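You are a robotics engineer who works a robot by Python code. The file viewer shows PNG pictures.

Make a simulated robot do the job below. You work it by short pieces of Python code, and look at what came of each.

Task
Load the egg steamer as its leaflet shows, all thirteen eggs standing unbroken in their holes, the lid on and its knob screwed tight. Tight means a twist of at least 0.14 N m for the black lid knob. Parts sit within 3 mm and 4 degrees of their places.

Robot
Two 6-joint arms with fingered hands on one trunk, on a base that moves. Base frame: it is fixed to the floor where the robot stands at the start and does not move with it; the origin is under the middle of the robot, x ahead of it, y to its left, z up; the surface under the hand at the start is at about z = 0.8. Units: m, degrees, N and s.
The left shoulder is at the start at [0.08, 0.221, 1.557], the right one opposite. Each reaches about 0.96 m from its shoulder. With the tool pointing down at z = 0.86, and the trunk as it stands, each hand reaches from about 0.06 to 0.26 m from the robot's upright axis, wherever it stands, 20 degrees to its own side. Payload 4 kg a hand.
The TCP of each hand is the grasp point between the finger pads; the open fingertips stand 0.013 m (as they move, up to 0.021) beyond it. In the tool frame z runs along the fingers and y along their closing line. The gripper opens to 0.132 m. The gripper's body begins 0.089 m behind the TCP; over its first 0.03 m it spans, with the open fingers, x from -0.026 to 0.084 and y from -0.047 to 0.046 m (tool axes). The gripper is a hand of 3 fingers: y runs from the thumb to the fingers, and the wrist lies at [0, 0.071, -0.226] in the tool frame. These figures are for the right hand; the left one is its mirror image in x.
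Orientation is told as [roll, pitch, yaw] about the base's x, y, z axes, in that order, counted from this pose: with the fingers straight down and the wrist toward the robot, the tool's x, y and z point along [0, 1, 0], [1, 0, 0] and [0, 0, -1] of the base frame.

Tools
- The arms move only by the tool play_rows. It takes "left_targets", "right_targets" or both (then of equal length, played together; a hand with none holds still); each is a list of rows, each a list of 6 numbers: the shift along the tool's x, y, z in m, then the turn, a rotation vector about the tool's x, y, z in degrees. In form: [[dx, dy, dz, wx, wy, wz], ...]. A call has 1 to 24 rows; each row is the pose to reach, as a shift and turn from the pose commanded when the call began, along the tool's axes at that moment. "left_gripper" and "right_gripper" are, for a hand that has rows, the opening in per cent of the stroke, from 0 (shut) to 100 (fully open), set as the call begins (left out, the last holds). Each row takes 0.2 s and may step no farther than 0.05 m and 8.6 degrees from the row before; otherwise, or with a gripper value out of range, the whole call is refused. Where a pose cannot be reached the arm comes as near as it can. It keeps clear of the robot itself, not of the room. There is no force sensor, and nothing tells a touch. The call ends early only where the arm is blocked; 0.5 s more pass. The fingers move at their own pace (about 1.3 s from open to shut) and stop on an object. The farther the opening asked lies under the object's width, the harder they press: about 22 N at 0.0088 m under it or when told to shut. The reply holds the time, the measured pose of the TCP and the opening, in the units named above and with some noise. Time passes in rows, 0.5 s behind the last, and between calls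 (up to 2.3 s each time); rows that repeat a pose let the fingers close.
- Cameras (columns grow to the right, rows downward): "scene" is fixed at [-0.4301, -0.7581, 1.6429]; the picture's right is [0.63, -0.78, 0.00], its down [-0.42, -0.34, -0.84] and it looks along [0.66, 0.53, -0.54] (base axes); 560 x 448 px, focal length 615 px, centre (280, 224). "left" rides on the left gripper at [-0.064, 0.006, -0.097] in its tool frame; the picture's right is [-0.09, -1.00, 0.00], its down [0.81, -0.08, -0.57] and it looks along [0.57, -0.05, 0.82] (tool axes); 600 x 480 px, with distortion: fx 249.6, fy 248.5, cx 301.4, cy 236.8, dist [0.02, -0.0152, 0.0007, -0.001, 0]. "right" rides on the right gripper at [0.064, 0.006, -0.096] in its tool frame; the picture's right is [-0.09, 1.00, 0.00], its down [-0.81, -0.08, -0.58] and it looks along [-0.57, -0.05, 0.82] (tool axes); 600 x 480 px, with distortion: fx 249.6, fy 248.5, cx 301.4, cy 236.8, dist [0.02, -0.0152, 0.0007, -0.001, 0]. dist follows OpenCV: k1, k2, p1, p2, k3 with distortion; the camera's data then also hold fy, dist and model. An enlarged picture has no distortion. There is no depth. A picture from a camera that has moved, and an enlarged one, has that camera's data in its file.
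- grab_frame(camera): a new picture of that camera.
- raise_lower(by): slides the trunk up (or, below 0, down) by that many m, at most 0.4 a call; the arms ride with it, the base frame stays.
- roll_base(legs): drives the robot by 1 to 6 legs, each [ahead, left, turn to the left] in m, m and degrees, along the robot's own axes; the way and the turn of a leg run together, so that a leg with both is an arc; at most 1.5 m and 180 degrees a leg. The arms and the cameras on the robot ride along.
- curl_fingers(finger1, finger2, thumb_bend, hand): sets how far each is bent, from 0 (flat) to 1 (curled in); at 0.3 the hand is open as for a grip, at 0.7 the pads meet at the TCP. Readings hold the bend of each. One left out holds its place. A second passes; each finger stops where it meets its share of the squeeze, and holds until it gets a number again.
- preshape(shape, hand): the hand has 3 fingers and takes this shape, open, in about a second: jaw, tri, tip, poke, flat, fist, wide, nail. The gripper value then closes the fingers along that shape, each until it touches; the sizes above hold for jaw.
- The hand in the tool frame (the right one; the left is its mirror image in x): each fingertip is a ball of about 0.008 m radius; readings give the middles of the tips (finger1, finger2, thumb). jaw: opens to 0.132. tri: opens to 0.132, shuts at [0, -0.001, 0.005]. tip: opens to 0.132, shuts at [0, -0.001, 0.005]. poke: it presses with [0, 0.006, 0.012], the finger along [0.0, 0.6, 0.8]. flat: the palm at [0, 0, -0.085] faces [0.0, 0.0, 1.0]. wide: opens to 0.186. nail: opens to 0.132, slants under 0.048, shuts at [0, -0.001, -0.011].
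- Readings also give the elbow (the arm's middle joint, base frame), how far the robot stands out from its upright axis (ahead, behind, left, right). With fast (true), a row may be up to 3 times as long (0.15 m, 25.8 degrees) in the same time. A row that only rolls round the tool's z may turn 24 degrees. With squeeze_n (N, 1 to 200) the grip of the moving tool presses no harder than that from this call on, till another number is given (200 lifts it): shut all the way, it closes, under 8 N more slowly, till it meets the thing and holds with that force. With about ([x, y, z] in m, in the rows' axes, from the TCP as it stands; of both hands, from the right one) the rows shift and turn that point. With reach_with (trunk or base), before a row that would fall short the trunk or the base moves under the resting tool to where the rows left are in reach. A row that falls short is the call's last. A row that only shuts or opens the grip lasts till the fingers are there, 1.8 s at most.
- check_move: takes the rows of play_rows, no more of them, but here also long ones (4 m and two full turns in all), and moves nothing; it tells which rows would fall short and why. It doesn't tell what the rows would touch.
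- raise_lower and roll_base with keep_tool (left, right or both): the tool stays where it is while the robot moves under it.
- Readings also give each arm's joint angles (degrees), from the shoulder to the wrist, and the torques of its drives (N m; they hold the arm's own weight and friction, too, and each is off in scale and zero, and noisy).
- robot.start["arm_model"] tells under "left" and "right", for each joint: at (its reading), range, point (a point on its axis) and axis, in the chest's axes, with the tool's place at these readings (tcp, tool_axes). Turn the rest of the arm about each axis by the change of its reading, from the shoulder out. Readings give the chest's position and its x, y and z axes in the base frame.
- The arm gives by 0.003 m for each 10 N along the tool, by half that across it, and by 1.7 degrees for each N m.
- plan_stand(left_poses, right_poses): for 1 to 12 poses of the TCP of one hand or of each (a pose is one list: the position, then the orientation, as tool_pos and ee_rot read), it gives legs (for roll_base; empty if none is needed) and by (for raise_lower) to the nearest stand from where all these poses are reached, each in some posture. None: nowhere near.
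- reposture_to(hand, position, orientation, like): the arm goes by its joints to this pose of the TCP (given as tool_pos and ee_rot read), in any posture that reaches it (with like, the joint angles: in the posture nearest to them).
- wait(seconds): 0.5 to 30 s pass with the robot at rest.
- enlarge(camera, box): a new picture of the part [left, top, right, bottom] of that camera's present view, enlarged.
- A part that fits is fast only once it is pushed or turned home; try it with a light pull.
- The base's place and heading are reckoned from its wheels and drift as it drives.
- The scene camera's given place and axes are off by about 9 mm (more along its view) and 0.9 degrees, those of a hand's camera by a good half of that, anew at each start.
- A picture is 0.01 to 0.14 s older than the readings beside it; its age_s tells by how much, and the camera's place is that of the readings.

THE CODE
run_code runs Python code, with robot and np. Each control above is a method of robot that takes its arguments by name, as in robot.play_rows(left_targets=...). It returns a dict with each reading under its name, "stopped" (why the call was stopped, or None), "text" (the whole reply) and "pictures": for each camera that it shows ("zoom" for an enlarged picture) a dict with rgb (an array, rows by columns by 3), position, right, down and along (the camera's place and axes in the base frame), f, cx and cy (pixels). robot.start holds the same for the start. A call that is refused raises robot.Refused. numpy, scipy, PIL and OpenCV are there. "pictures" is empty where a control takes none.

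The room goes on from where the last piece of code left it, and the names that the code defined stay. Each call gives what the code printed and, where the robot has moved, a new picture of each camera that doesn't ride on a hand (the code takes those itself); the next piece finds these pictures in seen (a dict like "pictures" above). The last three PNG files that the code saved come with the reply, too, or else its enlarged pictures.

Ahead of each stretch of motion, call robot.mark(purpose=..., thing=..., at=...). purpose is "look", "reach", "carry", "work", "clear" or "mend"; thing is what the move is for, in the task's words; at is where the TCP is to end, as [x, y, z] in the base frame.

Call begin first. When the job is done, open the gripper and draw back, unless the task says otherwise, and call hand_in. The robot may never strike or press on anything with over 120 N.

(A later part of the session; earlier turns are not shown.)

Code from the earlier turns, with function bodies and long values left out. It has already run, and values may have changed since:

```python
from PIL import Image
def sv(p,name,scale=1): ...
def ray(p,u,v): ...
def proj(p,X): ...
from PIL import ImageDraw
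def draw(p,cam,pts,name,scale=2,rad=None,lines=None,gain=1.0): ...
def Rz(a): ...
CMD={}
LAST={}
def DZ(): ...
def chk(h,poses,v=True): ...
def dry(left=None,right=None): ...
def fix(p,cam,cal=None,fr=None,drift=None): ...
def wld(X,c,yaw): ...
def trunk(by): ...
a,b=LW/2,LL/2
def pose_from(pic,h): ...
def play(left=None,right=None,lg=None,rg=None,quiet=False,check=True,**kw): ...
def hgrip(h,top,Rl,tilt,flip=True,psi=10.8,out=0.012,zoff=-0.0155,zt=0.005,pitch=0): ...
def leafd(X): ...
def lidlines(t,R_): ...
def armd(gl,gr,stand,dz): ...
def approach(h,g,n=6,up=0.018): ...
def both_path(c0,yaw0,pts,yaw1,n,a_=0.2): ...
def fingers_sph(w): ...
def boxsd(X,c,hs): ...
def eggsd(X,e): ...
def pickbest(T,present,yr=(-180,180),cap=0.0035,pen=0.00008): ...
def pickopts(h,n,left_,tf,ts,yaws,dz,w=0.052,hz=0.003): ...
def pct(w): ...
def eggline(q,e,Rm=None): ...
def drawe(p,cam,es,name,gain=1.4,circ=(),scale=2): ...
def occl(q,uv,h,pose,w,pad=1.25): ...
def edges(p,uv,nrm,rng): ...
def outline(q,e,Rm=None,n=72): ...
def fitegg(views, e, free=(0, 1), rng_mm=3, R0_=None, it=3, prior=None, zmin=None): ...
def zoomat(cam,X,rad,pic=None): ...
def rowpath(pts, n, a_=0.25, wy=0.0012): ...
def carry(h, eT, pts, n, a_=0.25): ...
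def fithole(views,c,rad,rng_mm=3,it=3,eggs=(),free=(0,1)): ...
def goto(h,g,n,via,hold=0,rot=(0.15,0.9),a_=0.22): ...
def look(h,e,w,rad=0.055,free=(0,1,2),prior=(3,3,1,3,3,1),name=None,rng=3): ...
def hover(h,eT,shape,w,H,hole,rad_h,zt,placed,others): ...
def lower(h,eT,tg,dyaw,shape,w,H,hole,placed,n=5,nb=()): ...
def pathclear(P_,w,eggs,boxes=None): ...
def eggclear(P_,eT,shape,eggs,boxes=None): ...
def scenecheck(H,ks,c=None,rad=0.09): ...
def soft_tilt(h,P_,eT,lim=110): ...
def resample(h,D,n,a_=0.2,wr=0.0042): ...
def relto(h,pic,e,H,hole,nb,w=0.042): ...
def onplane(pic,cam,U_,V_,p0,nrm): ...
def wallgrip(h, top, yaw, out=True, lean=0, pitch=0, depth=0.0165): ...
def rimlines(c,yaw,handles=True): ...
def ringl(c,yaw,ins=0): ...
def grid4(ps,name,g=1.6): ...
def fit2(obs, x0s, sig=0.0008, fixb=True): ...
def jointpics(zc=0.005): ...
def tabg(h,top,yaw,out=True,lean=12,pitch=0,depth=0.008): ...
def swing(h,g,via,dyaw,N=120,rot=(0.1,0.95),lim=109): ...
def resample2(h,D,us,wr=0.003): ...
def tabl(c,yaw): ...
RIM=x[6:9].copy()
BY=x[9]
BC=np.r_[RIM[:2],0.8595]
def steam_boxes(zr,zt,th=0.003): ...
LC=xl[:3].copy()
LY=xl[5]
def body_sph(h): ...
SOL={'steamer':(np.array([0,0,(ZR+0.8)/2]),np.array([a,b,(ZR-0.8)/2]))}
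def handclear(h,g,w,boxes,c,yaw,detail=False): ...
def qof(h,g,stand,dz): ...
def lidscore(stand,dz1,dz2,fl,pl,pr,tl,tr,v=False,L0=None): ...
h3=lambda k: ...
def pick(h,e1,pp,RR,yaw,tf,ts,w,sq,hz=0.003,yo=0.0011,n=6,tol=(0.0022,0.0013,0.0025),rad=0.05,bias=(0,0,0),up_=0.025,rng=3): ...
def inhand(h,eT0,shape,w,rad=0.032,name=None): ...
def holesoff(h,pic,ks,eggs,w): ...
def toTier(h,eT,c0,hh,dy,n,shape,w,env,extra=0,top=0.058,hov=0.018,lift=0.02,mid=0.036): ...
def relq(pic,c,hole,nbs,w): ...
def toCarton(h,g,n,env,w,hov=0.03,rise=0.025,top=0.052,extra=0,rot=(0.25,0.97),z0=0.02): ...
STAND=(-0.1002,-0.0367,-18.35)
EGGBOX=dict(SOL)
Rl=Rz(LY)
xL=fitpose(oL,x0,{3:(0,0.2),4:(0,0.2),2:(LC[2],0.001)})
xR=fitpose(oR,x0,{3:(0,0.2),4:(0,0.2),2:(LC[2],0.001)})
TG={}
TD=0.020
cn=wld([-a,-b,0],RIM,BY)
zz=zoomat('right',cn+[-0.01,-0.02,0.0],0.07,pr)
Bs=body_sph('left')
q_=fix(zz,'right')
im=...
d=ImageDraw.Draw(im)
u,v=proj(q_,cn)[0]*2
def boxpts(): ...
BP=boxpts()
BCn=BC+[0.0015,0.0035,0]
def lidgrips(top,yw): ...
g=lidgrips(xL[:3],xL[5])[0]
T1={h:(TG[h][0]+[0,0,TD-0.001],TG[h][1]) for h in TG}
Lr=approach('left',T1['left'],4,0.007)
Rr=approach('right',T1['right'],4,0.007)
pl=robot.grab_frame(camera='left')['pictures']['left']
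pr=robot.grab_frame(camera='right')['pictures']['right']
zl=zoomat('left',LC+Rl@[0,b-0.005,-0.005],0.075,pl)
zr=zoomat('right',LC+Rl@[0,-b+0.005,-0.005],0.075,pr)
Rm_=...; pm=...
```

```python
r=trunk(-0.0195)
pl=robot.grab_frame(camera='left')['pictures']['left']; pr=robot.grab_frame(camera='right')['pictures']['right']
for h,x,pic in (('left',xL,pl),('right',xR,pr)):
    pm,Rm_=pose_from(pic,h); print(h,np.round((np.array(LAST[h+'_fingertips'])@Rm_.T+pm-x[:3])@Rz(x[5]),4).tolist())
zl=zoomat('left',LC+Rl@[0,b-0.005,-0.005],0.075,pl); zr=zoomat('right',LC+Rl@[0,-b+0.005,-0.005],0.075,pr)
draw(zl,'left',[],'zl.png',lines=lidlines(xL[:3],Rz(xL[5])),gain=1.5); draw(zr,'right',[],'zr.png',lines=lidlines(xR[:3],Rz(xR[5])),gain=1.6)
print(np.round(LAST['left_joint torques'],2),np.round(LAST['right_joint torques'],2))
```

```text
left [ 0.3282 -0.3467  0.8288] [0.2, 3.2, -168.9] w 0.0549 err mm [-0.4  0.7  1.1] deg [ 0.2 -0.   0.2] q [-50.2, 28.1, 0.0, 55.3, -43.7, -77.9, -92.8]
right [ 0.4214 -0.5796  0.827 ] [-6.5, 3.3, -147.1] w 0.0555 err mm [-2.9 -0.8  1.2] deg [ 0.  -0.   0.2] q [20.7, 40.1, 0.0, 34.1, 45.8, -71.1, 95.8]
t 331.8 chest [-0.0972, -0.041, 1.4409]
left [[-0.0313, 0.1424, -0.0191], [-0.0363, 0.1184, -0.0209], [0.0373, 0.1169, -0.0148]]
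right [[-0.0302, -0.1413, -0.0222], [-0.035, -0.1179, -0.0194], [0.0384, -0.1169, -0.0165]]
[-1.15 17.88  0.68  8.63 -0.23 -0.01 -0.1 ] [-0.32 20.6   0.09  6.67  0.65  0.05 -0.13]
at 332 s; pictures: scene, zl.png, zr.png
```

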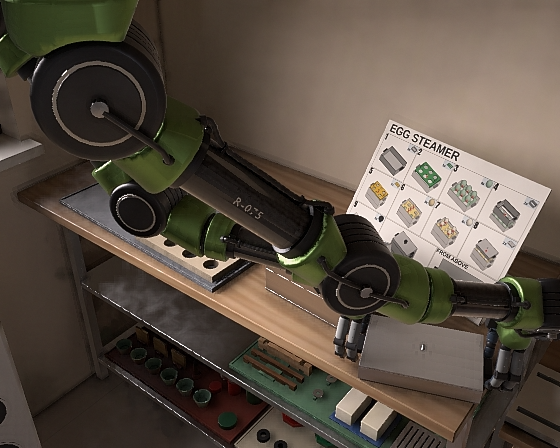

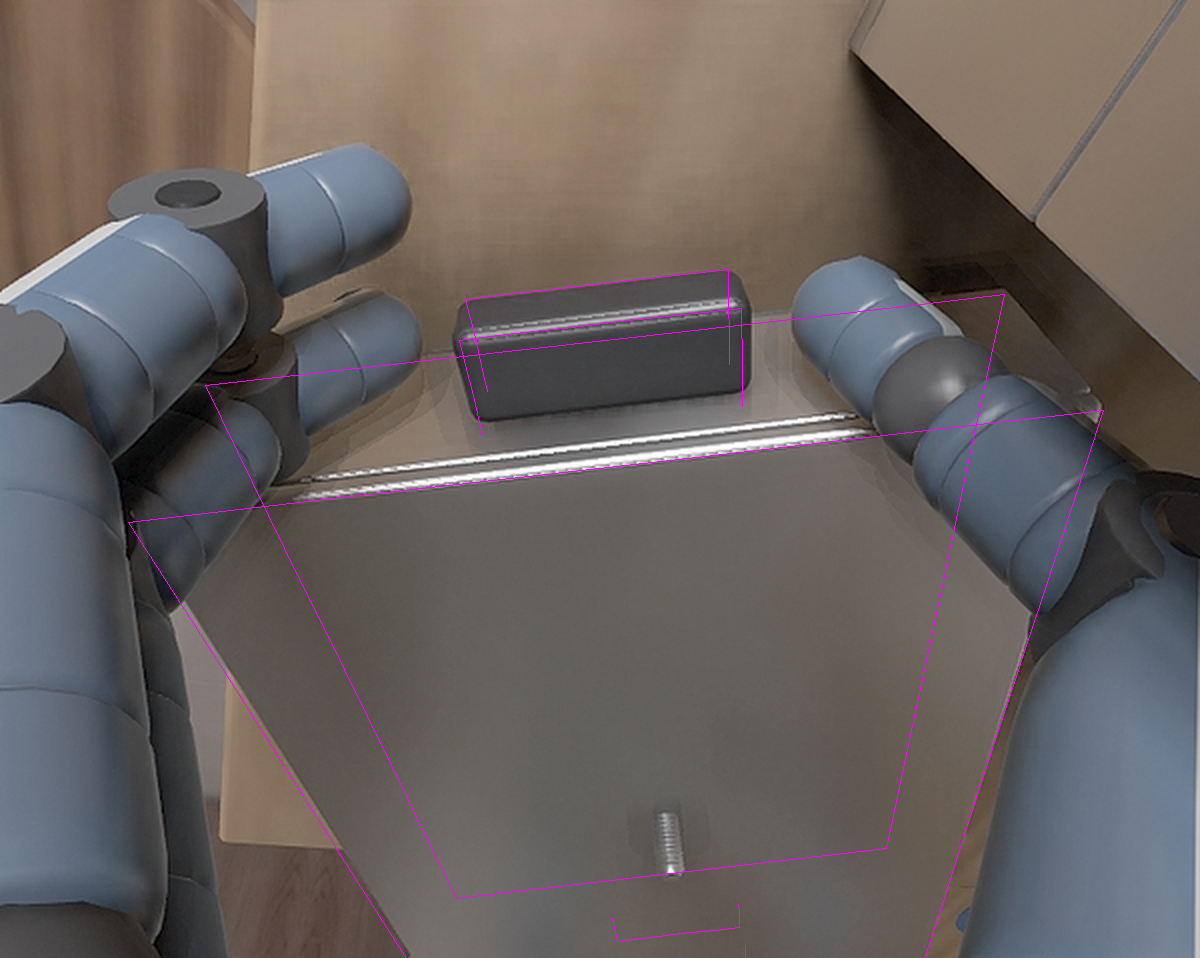

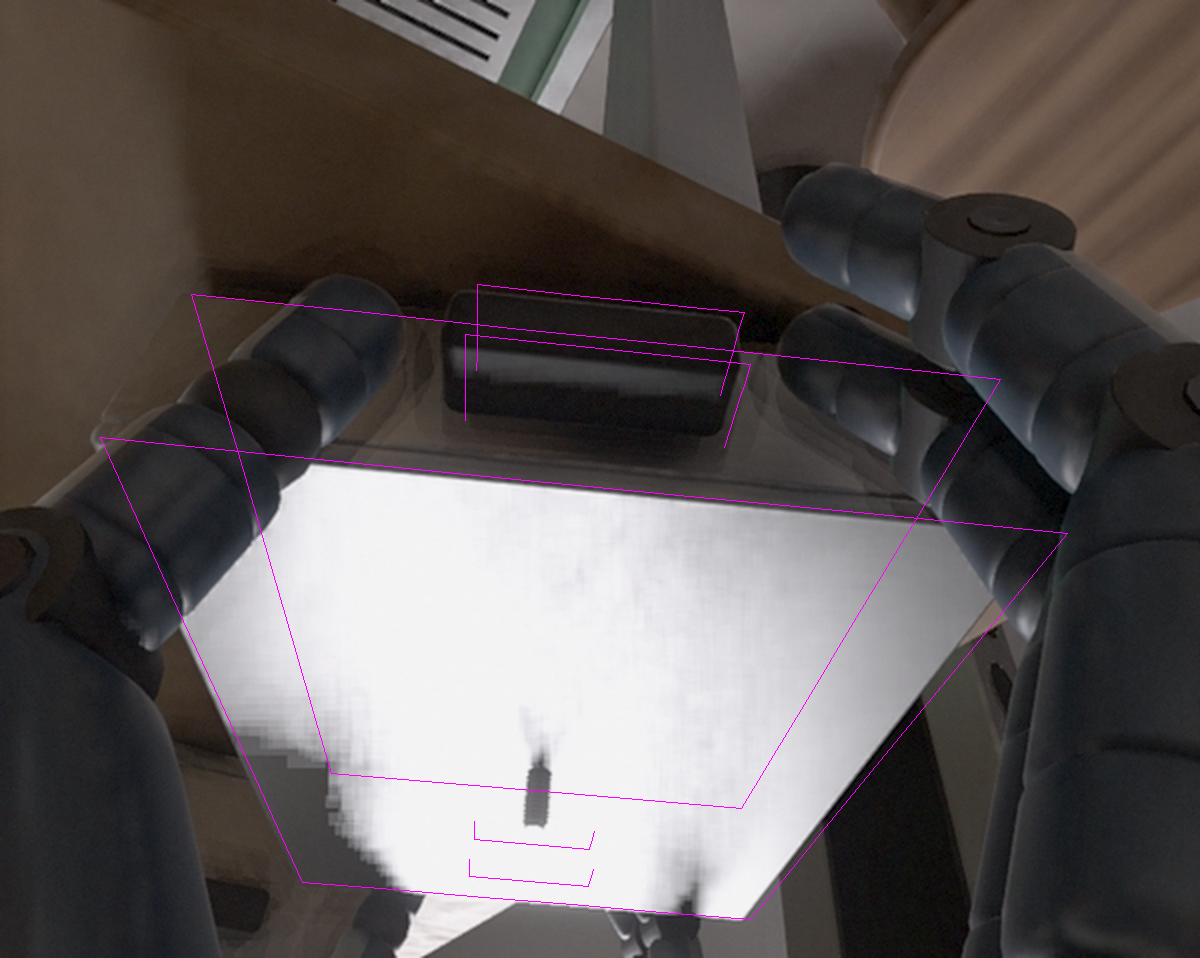

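```python
r=play(left=[CMD['left']],right=[CMD['right']],lg=17,rg=17,squeeze_n=24)
pl=robot.grab_frame(camera='left')['pictures']['left']; pr=robot.grab_frame(camera='right')['pictures']['right']
for h,x,pic in (('left',xL,pl),('right',xR,pr)):
    pm,Rm_=pose_from(pic,h); print(h,np.round((np.array(LAST[h+'_fingertips'])@Rm_.T+pm-x[:3])@Rz(x[5]),4).tolist())
zl=zoomat('left',LC+Rl@[0,b-0.005,-0.005],0.075,pl); zr=zoomat('right',LC+Rl@[0,-b+0.005,-0.005],0.075,pr)
draw(zl,'left',[],'zl.png',lines=lidlines(xL[:3],Rz(xL[5])),gain=1.5); draw(zr,'right',[],'zr.png',lines=lidlines(xR[:3],Rz(xR[5])),gain=1.6)
print(np.round(LAST['left_joint torques'],2),np.round(LAST['right_joint torques'],2))
```

```text
left [ 0.3283 -0.347   0.8287] [0.3, 3.1, -169.0] w 0.0342 err mm [-0.3  0.4  1. ] deg [0.1 0.1 0.1] q [-50.2, 28.1, 0.0, 55.3, -43.5, -77.8, -92.9]
right [ 0.4216 -0.5794  0.8266] [-6.6, 3.1, -147.1] w 0.0344 err mm [-2.7 -0.6  0.8] deg [-0.   0.2  0.2] q [20.7, 40.2, 0.0, 33.9, 45.7, -71.1, 95.9]
t 333.4 chest [-0.0968, -0.0411, 1.4408]
left [[-0.0104, 0.1364, -0.0154], [-0.0311, 0.1165, -0.0201], [0.0257, 0.1172, -0.0135]]
right [[-0.0085, -0.1361, -0.019], [-0.0295, -0.1154, -0.0191], [0.0262, -0.118, -0.0164]]
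[-0.82 17.21  0.74  8.14 -0.27 -0.2  -0.14] [ 0.81 21.08 -0.21  6.72  0.45  0.27 -0.19]
at 333 s; pictures: scene, zl.png, zr.png
```

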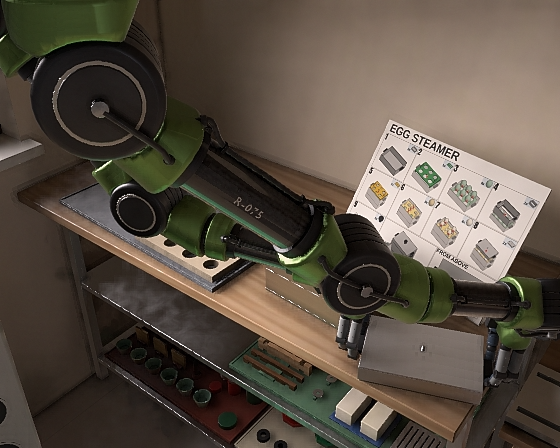

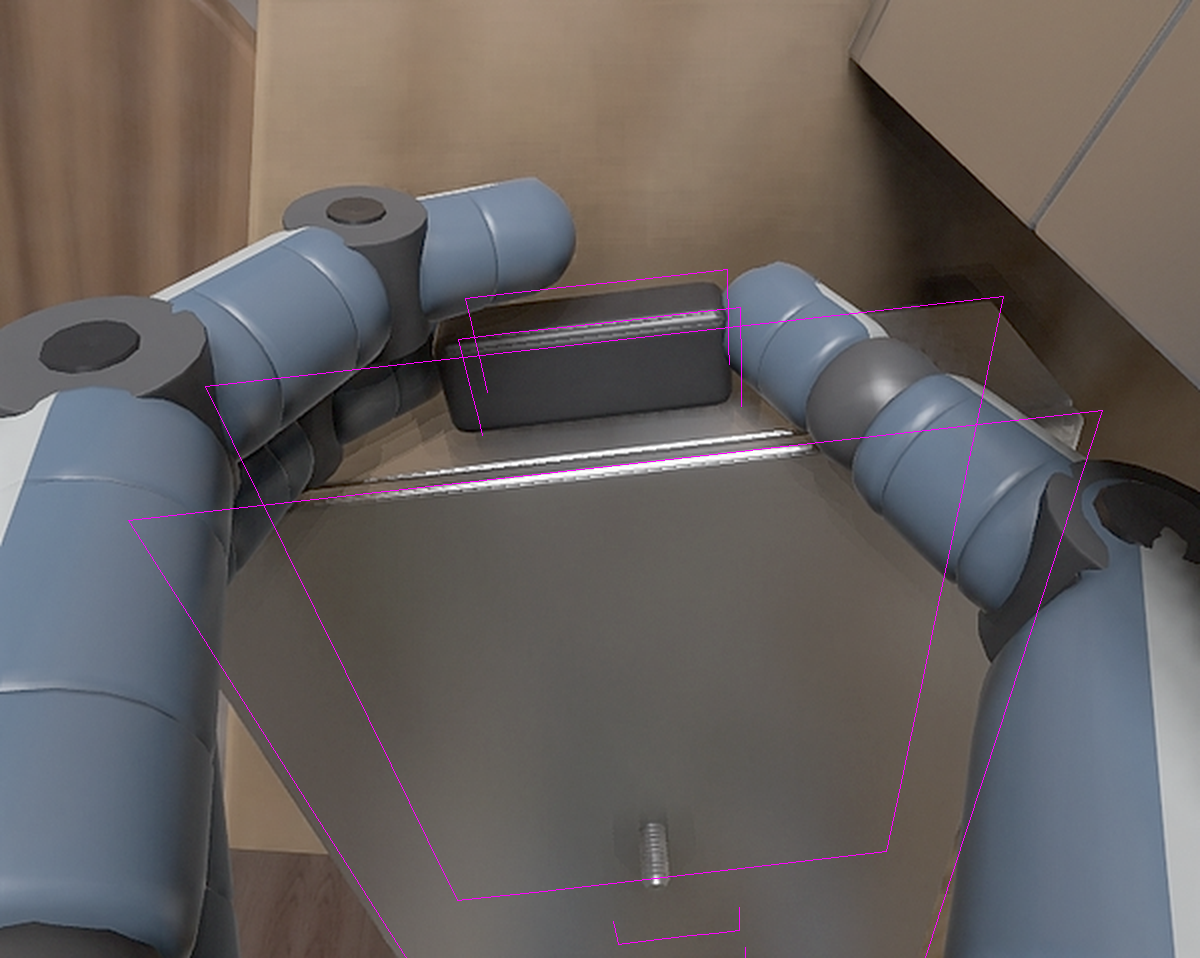

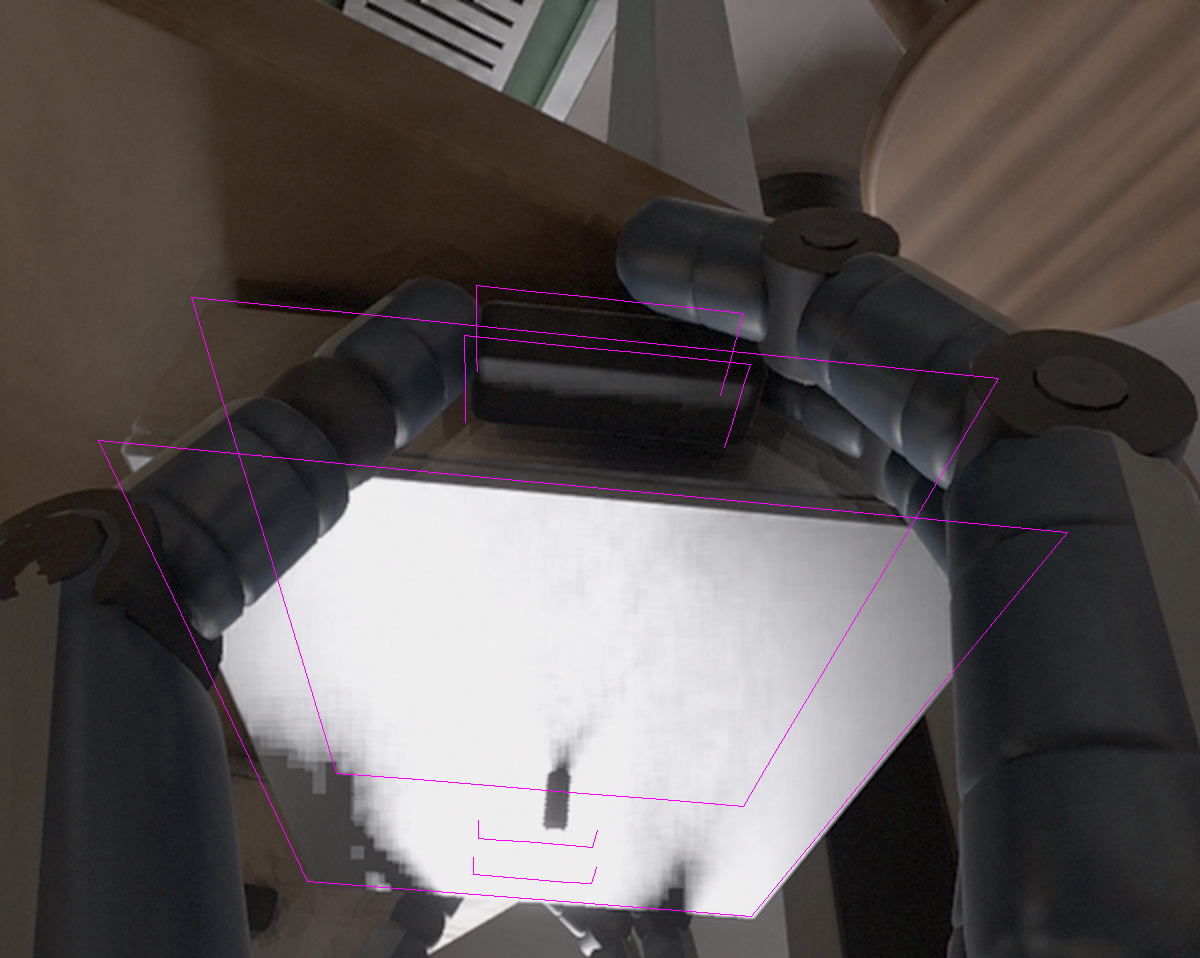

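```python
robot.mark(purpose='carry',thing='lid',at=[0.427,-0.331,0.966])
r=trunk(0.02)
pl=robot.grab_frame(camera='left')['pictures']['left']; pr=robot.grab_frame(camera='right')['pictures']['right']
zl=zoomat('left',LC+[0,0,0.02]+Rl@[0,b-0.005,-0.005],0.075,pl); zr=zoomat('right',LC+[0,0,0.02]+Rl@[0,-b+0.005,-0.005],0.075,pr)
draw(zl,'left',[],'zl.png',lines=lidlines(xL[:3]+[0,0,0.02],Rz(xL[5])),gain=1.5); draw(zr,'right',[],'zr.png',lines=lidlines(xR[:3]+[0,0,0.02],Rz(xR[5])),gain=1.6)
zs=zoomat('scene',LC+[0,0,0.01],0.13); draw(zs,'scene',[],'zs.png',lines=lidlines(LC+[0,0,0.02],Rz(LY)),gain=1.5)
print(LAST['left_fingertips'],LAST['right_fingertips'])
```

```text
left [ 0.33   -0.3482  0.8477] [0.2, 3.2, -169.0] w 0.0353 err mm [ 1.4 -0.8  0. ] deg [ 0.2 -0.   0.1] q [-50.3, 28.0, 0.0, 55.7, -43.6, -78.1, -93.0]
right [ 0.4227 -0.579   0.8458] [-6.5, 3.2, -147.0] w 0.0336 err mm [-1.6 -0.2  0. ] deg [-0.   0.1  0.3] q [20.7, 39.8, 0.0, 34.8, 45.7, -71.4, 96.1]
t 334.5 chest [-0.096, -0.0418, 1.4592]
[[-0.0116, 0.0171, 0.0033], [0.0116, 0.0288, 0.0058], [0.0001, -0.0259, 0.0045]] [[0.0116, 0.0179, 0.0044], [-0.0115, 0.0279, 0.0058], [0.0008, -0.027, 0.0039]]
at 335 s; pictures: scene, zl.png, zr.png, zs.png
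```

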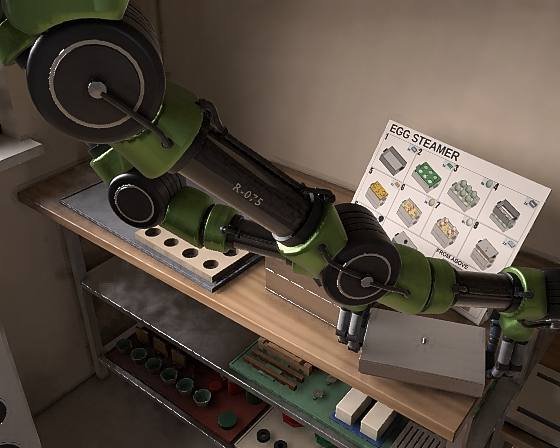

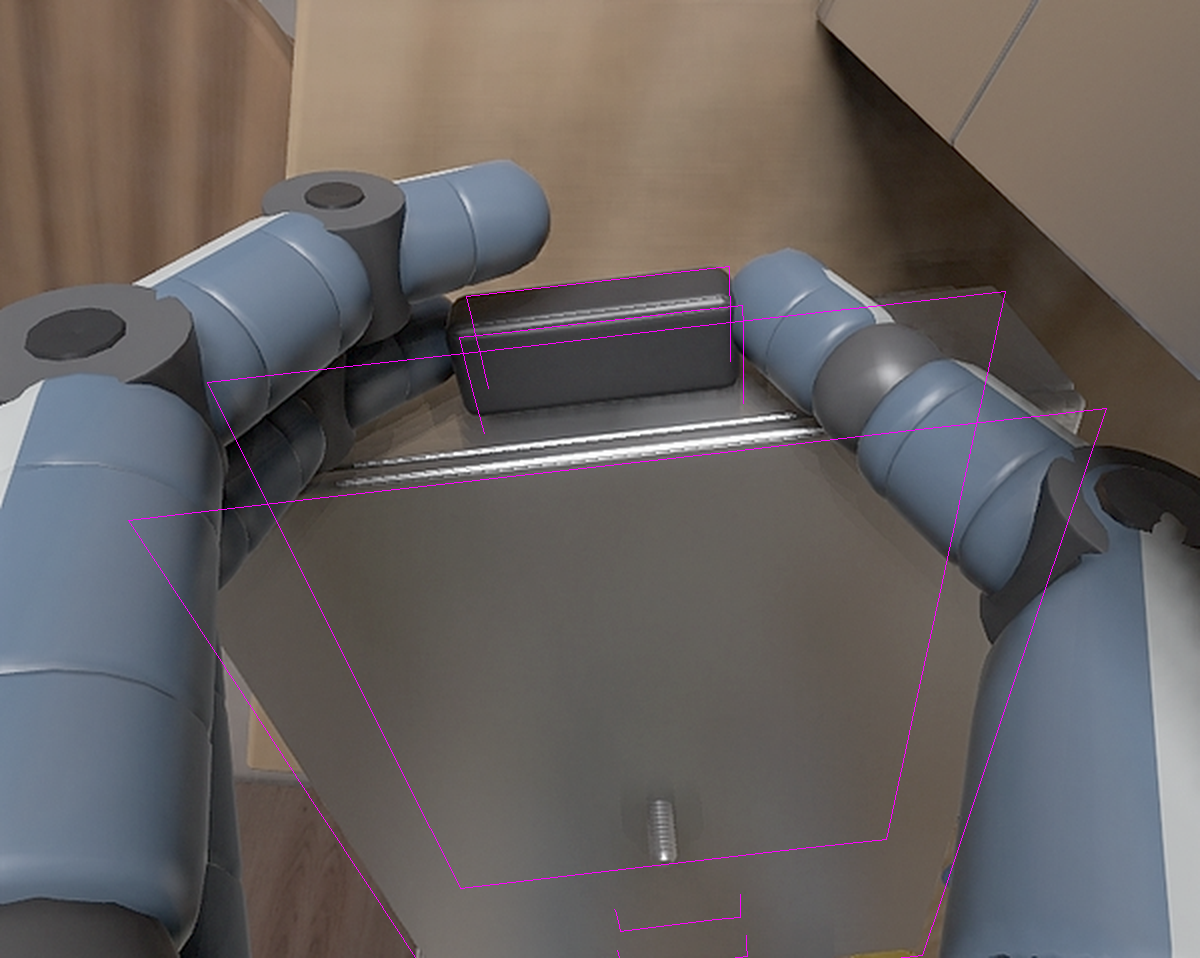

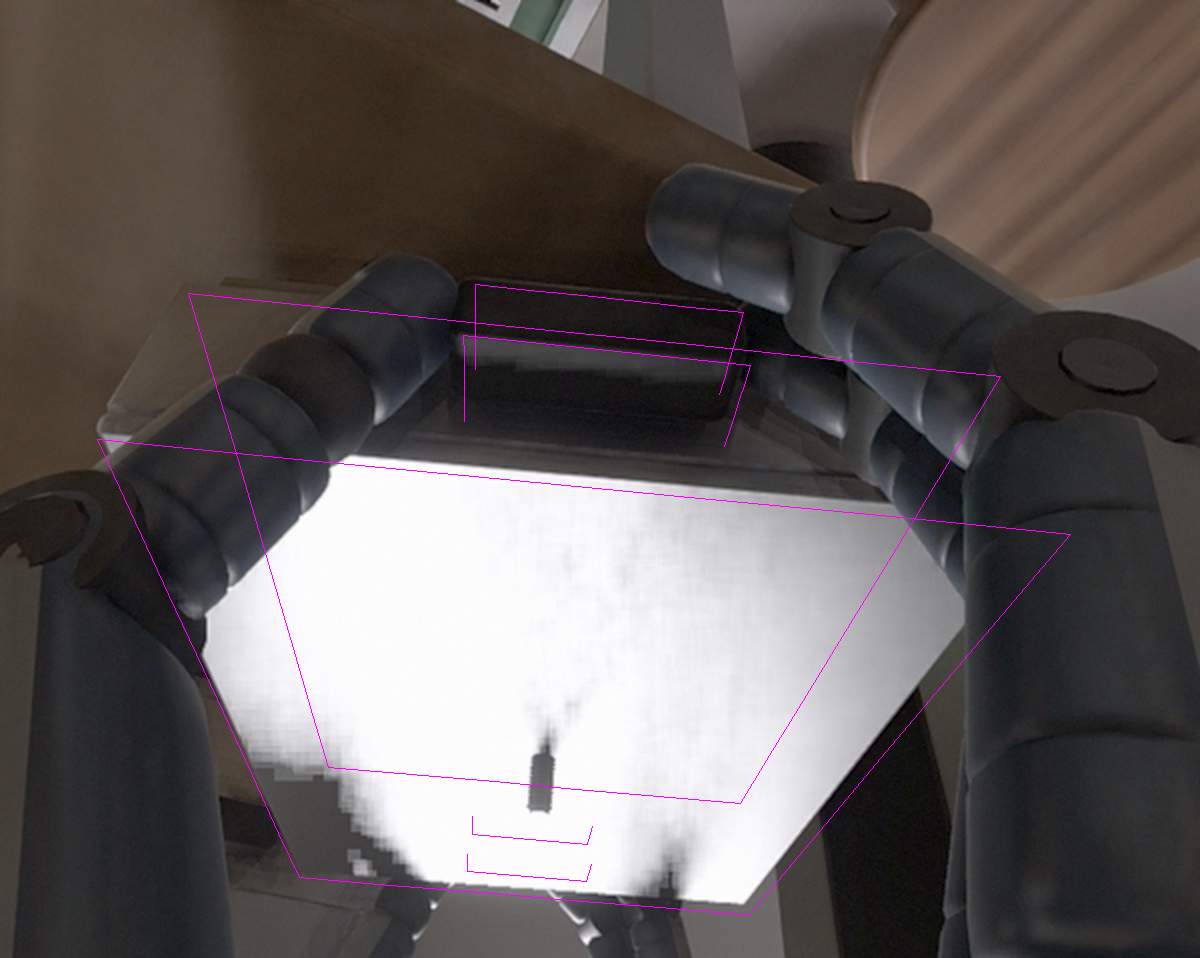

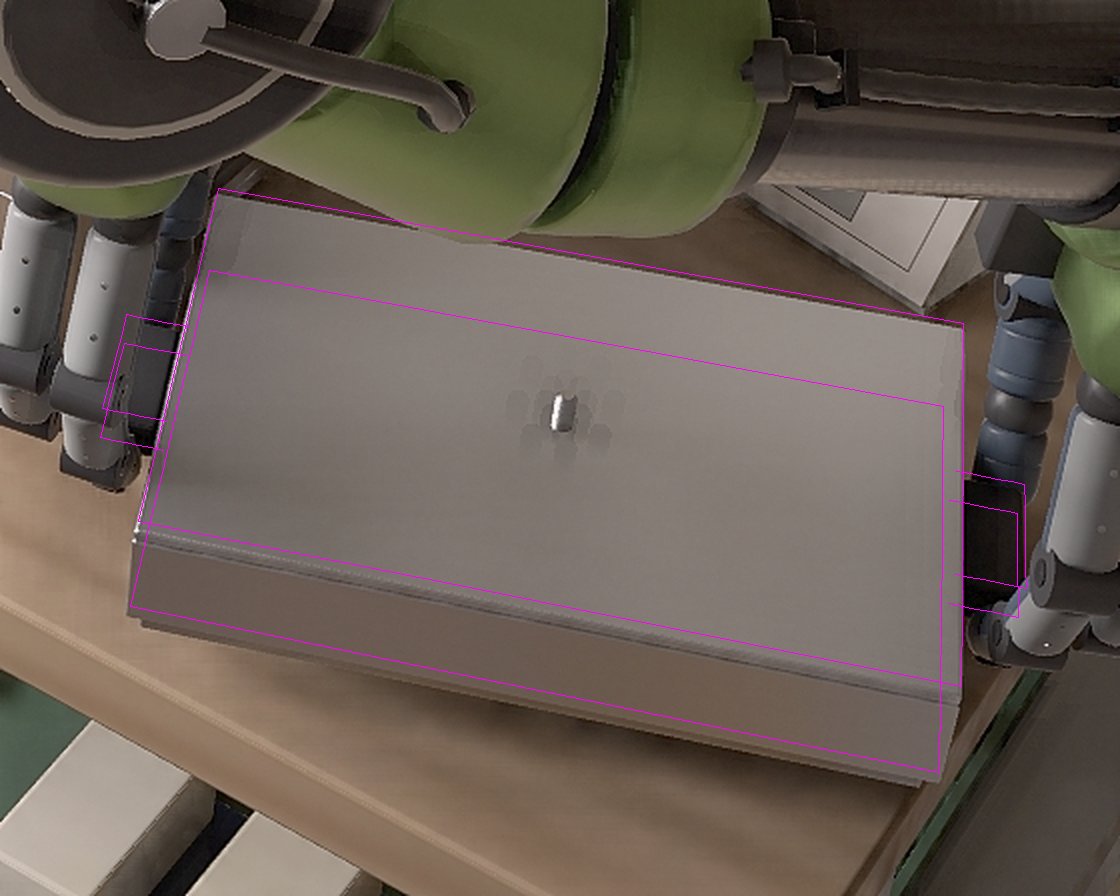

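```python
r=trunk(0.122)
LN=LC+[0.0,0.001,0.142-0.001]   # lid top centre now
hov=np.r_[BC[:2]+[0.001,0.0015],0.9765+0.030]
Lr,Rr=both_path(LN,22.0,[LN+[0.001,0.002,0.022],LN+[0.008,0.03,0.040],(LN+hov)/2*[1,1,0]+[0,0,1.026],hov+[-0.004,-0.02,0.016],hov],BY,20)
chk('left',Lr); chk('right',Rr); print([round(float(armd(p,q,STAND,DZ())),3) for p,q in zip(Lr,Rr)]); dry(Lr,Rr)
# lid and hand clearance along the way
p0,R0_=CMD['left']; rel=R0_.T@(LN-p0); relR=R0_.T@Rz(22.0)
G=np.array([[x,y,z] for x in np.linspace(-a,a,15) for y in np.linspace(-b,b,21) for z in (-0.039,-0.032) if abs(x)>a-1e-6 or abs(y)>b-1e-6])
out=[]
for (p,Rm_),(p2,R2_) in zip(Lr,Rr):
    X=p+Rm_@rel+G@(Rm_@relR).T; Xl=(X-np.r_[BCn[:2],0])@Rz(BY)
    out.append((round(1000*np.min([boxsd(Xl,bc,hs) for bc,hs in EGGBOX.values()])),round(1000*handclear('left',(p,Rm_),0.04,EGGBOX,BCn,BY)),round(1000*handclear('right',(p2,R2_),0.04,EGGBOX,BCn,BY)),round(float(np.min(leafd(X)))*1000)))
print(out); print(LAST['left_fingertips'],LAST['right_fingertips'])
```

```text
left [ 0.3289 -0.3472  0.9708] [0.2, 3.2, -169.0] w 0.0345 err mm [0.3 0.2 1.1] deg [ 0.2 -0.   0.1] q [-50.3, 28.0, 0.0, 55.6, -43.7, -78.0, -92.8]
right [ 0.4217 -0.5801  0.9677] [-6.5, 3.2, -147.1] w 0.034 err mm [-2.6 -1.3 -0.1] deg [-0.   0.1  0.2] q [20.7, 40.1, 0.0, 34.2, 45.8, -71.1, 95.8]
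t 336.7 chest [-0.0961, -0.0415, 1.5825]
left n 20 step [0.02 1.56] margins [37, 37, 36, 35, 35, 36, 37, 39, 40, 42, 43, 40, 36, 32, 27, 23, 19, 16, 15, 14]
right n 20 step [0.018 1.56 ] margins [30, 34, 40, 40, 39, 40, 41, 42, 43, 44, 40, 37, 33, 30, 26, 22, 18, 17, 16, 15]
[0.178, 0.174, 0.17, 0.171, 0.179, 0.19, 0.202, 0.214, 0.227, 0.238, 0.25, 0.26, 0.27, 0.279, 0.287, 0.294, 0.299, 0.301, 0.303, 0.303]
every row is in reach
left fingertips at the last pose, as now bent (base frame): [[0.427, -0.065, 0.991], [0.412, -0.086, 0.989], [0.469, -0.088, 0.994]]
right fingertips at the last pose, as now bent (base frame): [[0.412, -0.346, 0.988], [0.4, -0.323, 0.988], [0.456, -0.328, 0.992]]
[(18, 35, 228, 122), (22, 39, 230, 126), (31, 46, 232, 131), (37, 52, 227, 136), (36, 47, 214, 137), (26, 42, 200, 138), (25, 42, 185, 140), (26, 43, 170, 143), (27, 43, 155, 145), (27, 44, 141, 147), (27, 42, 127, 149), (27, 41, 113, 151), (27, 40, 101, 153), (26, 39, 89, 154), (25, 39, 78, 156), (24, 38, 68, 158), (22, 39, 57, 159), (19, 37, 47, 157), (16, 37, 40, 156), (16, 37, 38, 155)]
[[-0.0124, 0.0193, 0.0038], [0.0116, 0.0288, 0.0058], [-0.0001, -0.0265, 0.0037]] [[0.0117, 0.0187, 0.0035], [-0.0115, 0.0279, 0.0058], [0.0008, -0.027, 0.0039]]
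at 337 s; pictures: scene
```

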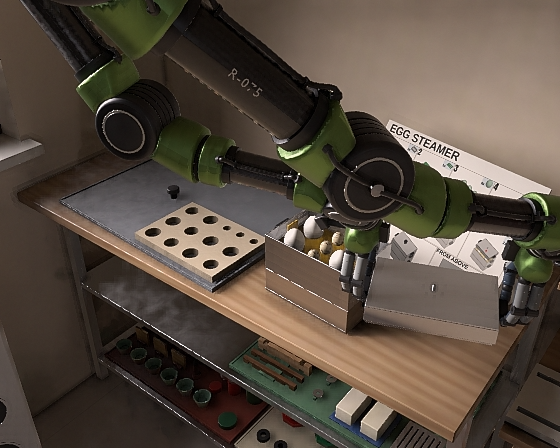

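```python
r=play(left=Lr,right=Rr)
pl=robot.grab_frame(camera='left')['pictures']['left']; pr=robot.grab_frame(camera='right')['pictures']['right']
RB=Rz(BY)
zl=zoomat('left',RIM+RB@[0,b,0.03],0.09,pl); zr=zoomat('right',RIM+RB@[0,-b,0.03],0.09,pr)
Ls=lidlines(hov,RB)[:2]+rimlines(RIM,BY)
draw(zl,'left',[],'zl.png',lines=Ls,gain=1.5); draw(zr,'right',[],'zr.png',lines=Ls,gain=1.6)
zs=zoomat('scene',RIM+[0,0,0.02],0.13); draw(zs,'scene',[],'zs.png',lines=Ls,gain=1.5)
print(LAST['left_fingertips'],LAST['right_fingertips'])
```

```text
left [ 0.4407 -0.0818  0.9964] [0.1, 3.2, 166.1] w 0.0337 err mm [-2.1 -0.8  1.2] deg [ 0.3 -0.1  0.2] q [-15.1, -1.0, 0.0, 99.3, -15.7, -57.7, -156.9]
right [ 0.4291 -0.3332  0.9941] [-6.7, 3.5, -172.1] w 0.034 err mm [-2.8 -2.1  0.7] deg [ 0.2 -0.2  0.2] q [-6.0, 10.7, 0.0, 84.5, 22.7, -56.8, 156.0]
t 342.1 chest [-0.097, -0.0399, 1.5825]
[[-0.0124, 0.0193, 0.0038], [0.0116, 0.0288, 0.0058], [-0.0001, -0.0265, 0.0037]] [[0.0117, 0.0187, 0.0035], [-0.0115, 0.0279, 0.0058], [-0.0005, -0.0275, 0.004]]
at 342 s; pictures: scene, zl.png, zr.png, zs.png
```

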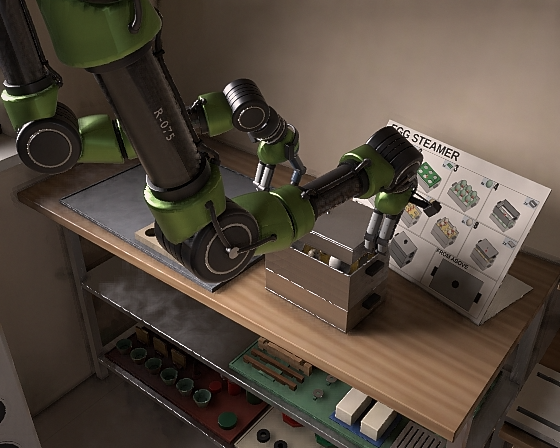

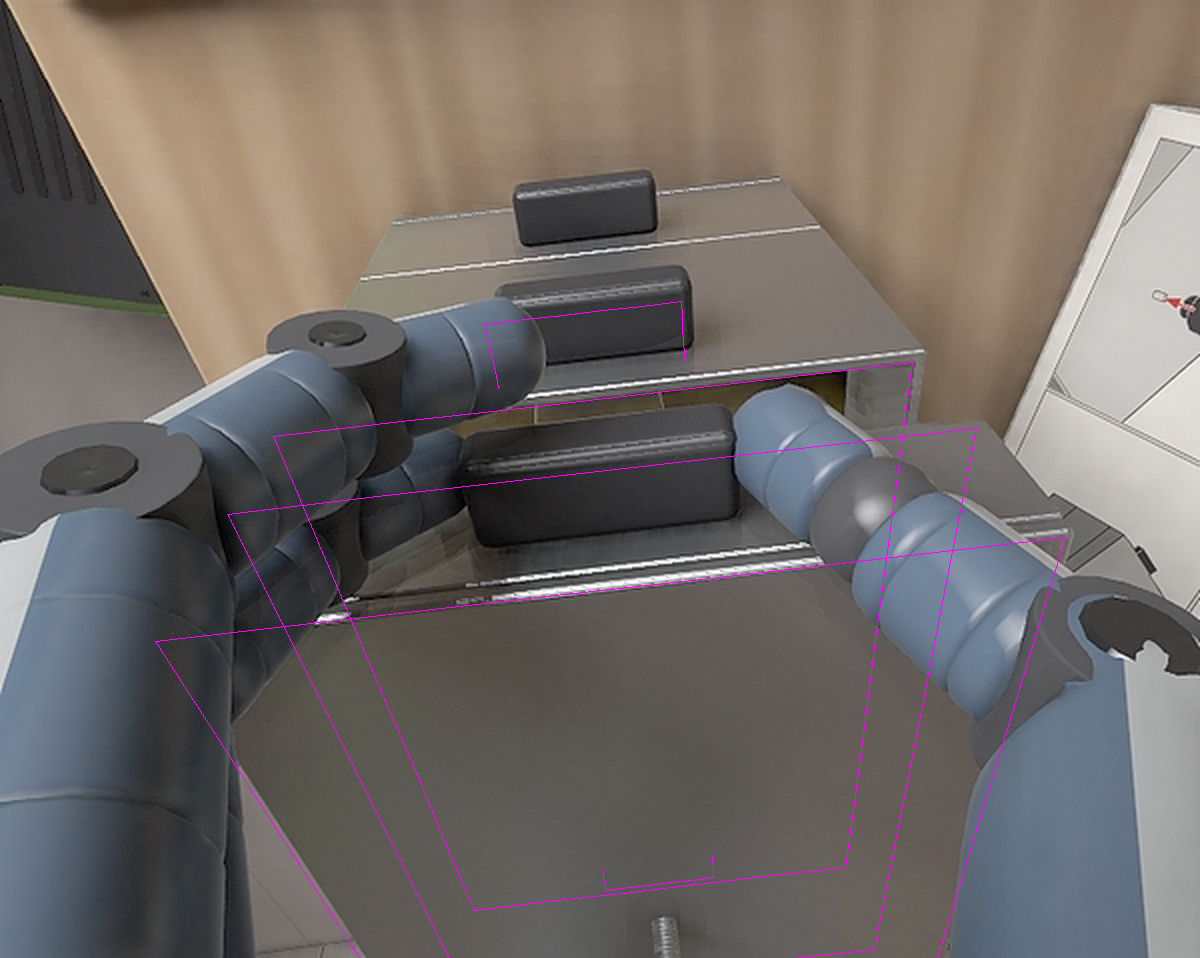

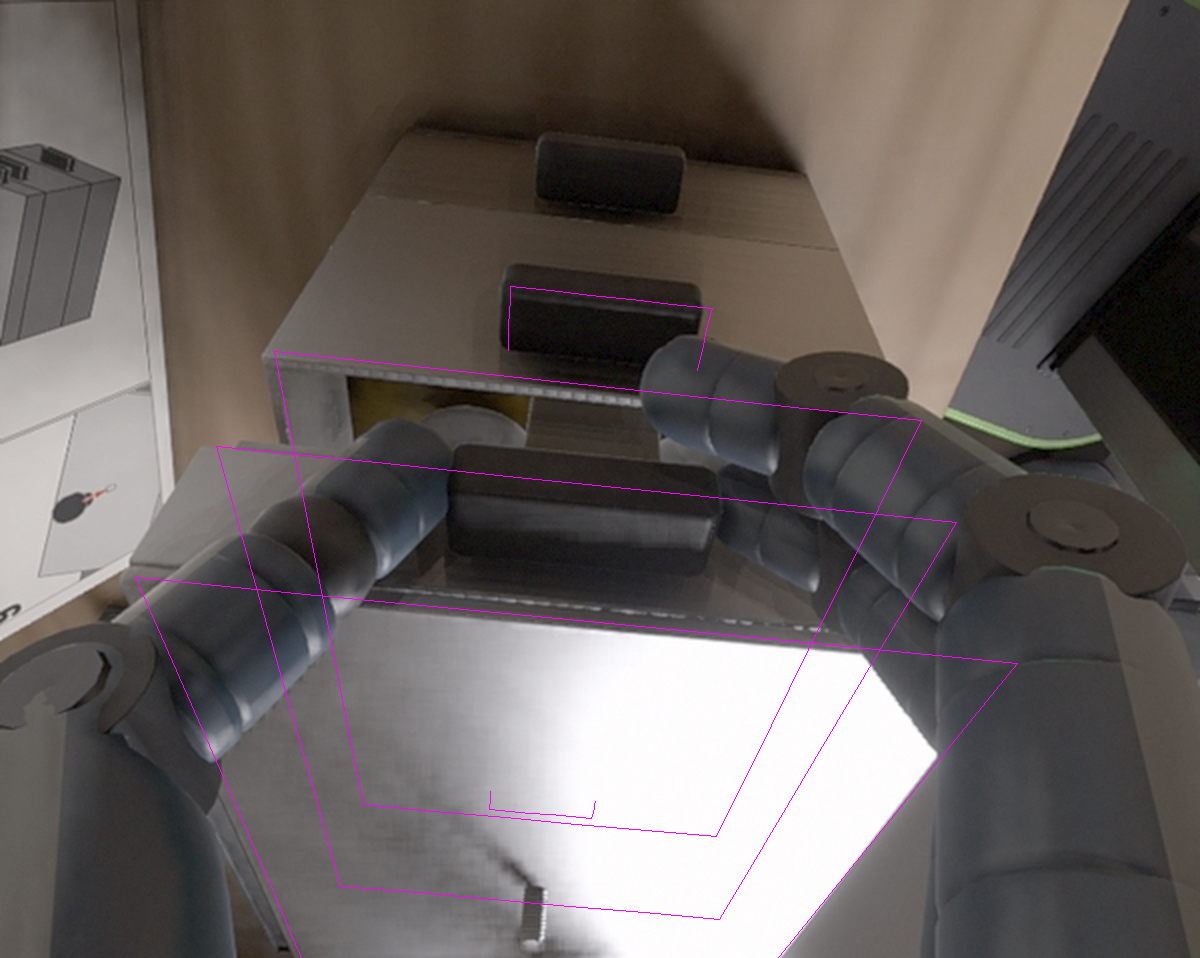

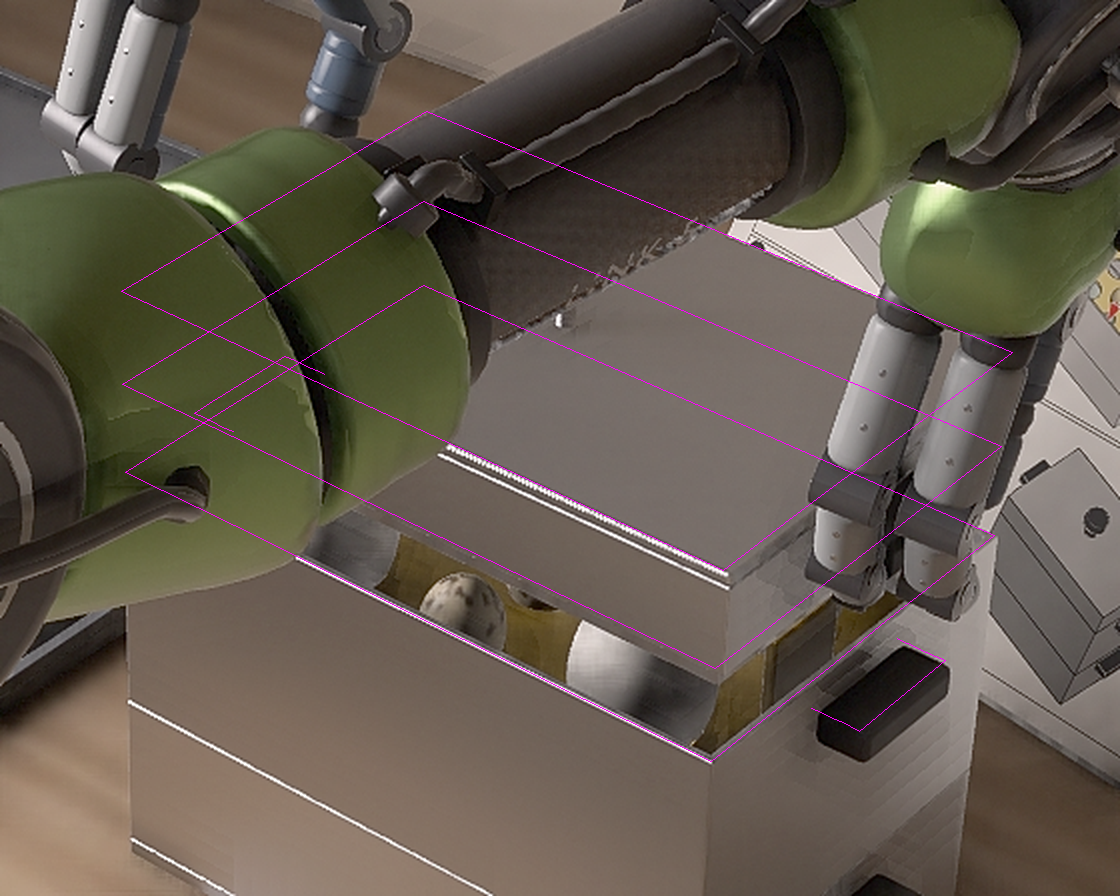

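```python
zl2=zoomat('left',RIM+RB@[a-0.012,b,0.025],0.036,pl); zr2=zoomat('right',RIM+RB@[a-0.012,-b,0.025],0.036,pr)
zs2=zoomat('scene',RIM+RB@[-a,-b,0.03],0.045)
draw(zl2,'left',[],'zl.png',gain=1.6); draw(zr2,'right',[],'zr.png',gain=1.8); draw(zs2,'scene',[],'zs.png',gain=1.6)
```

```text
at 342 s; pictures: zl.png, zr.png, zs.png
```

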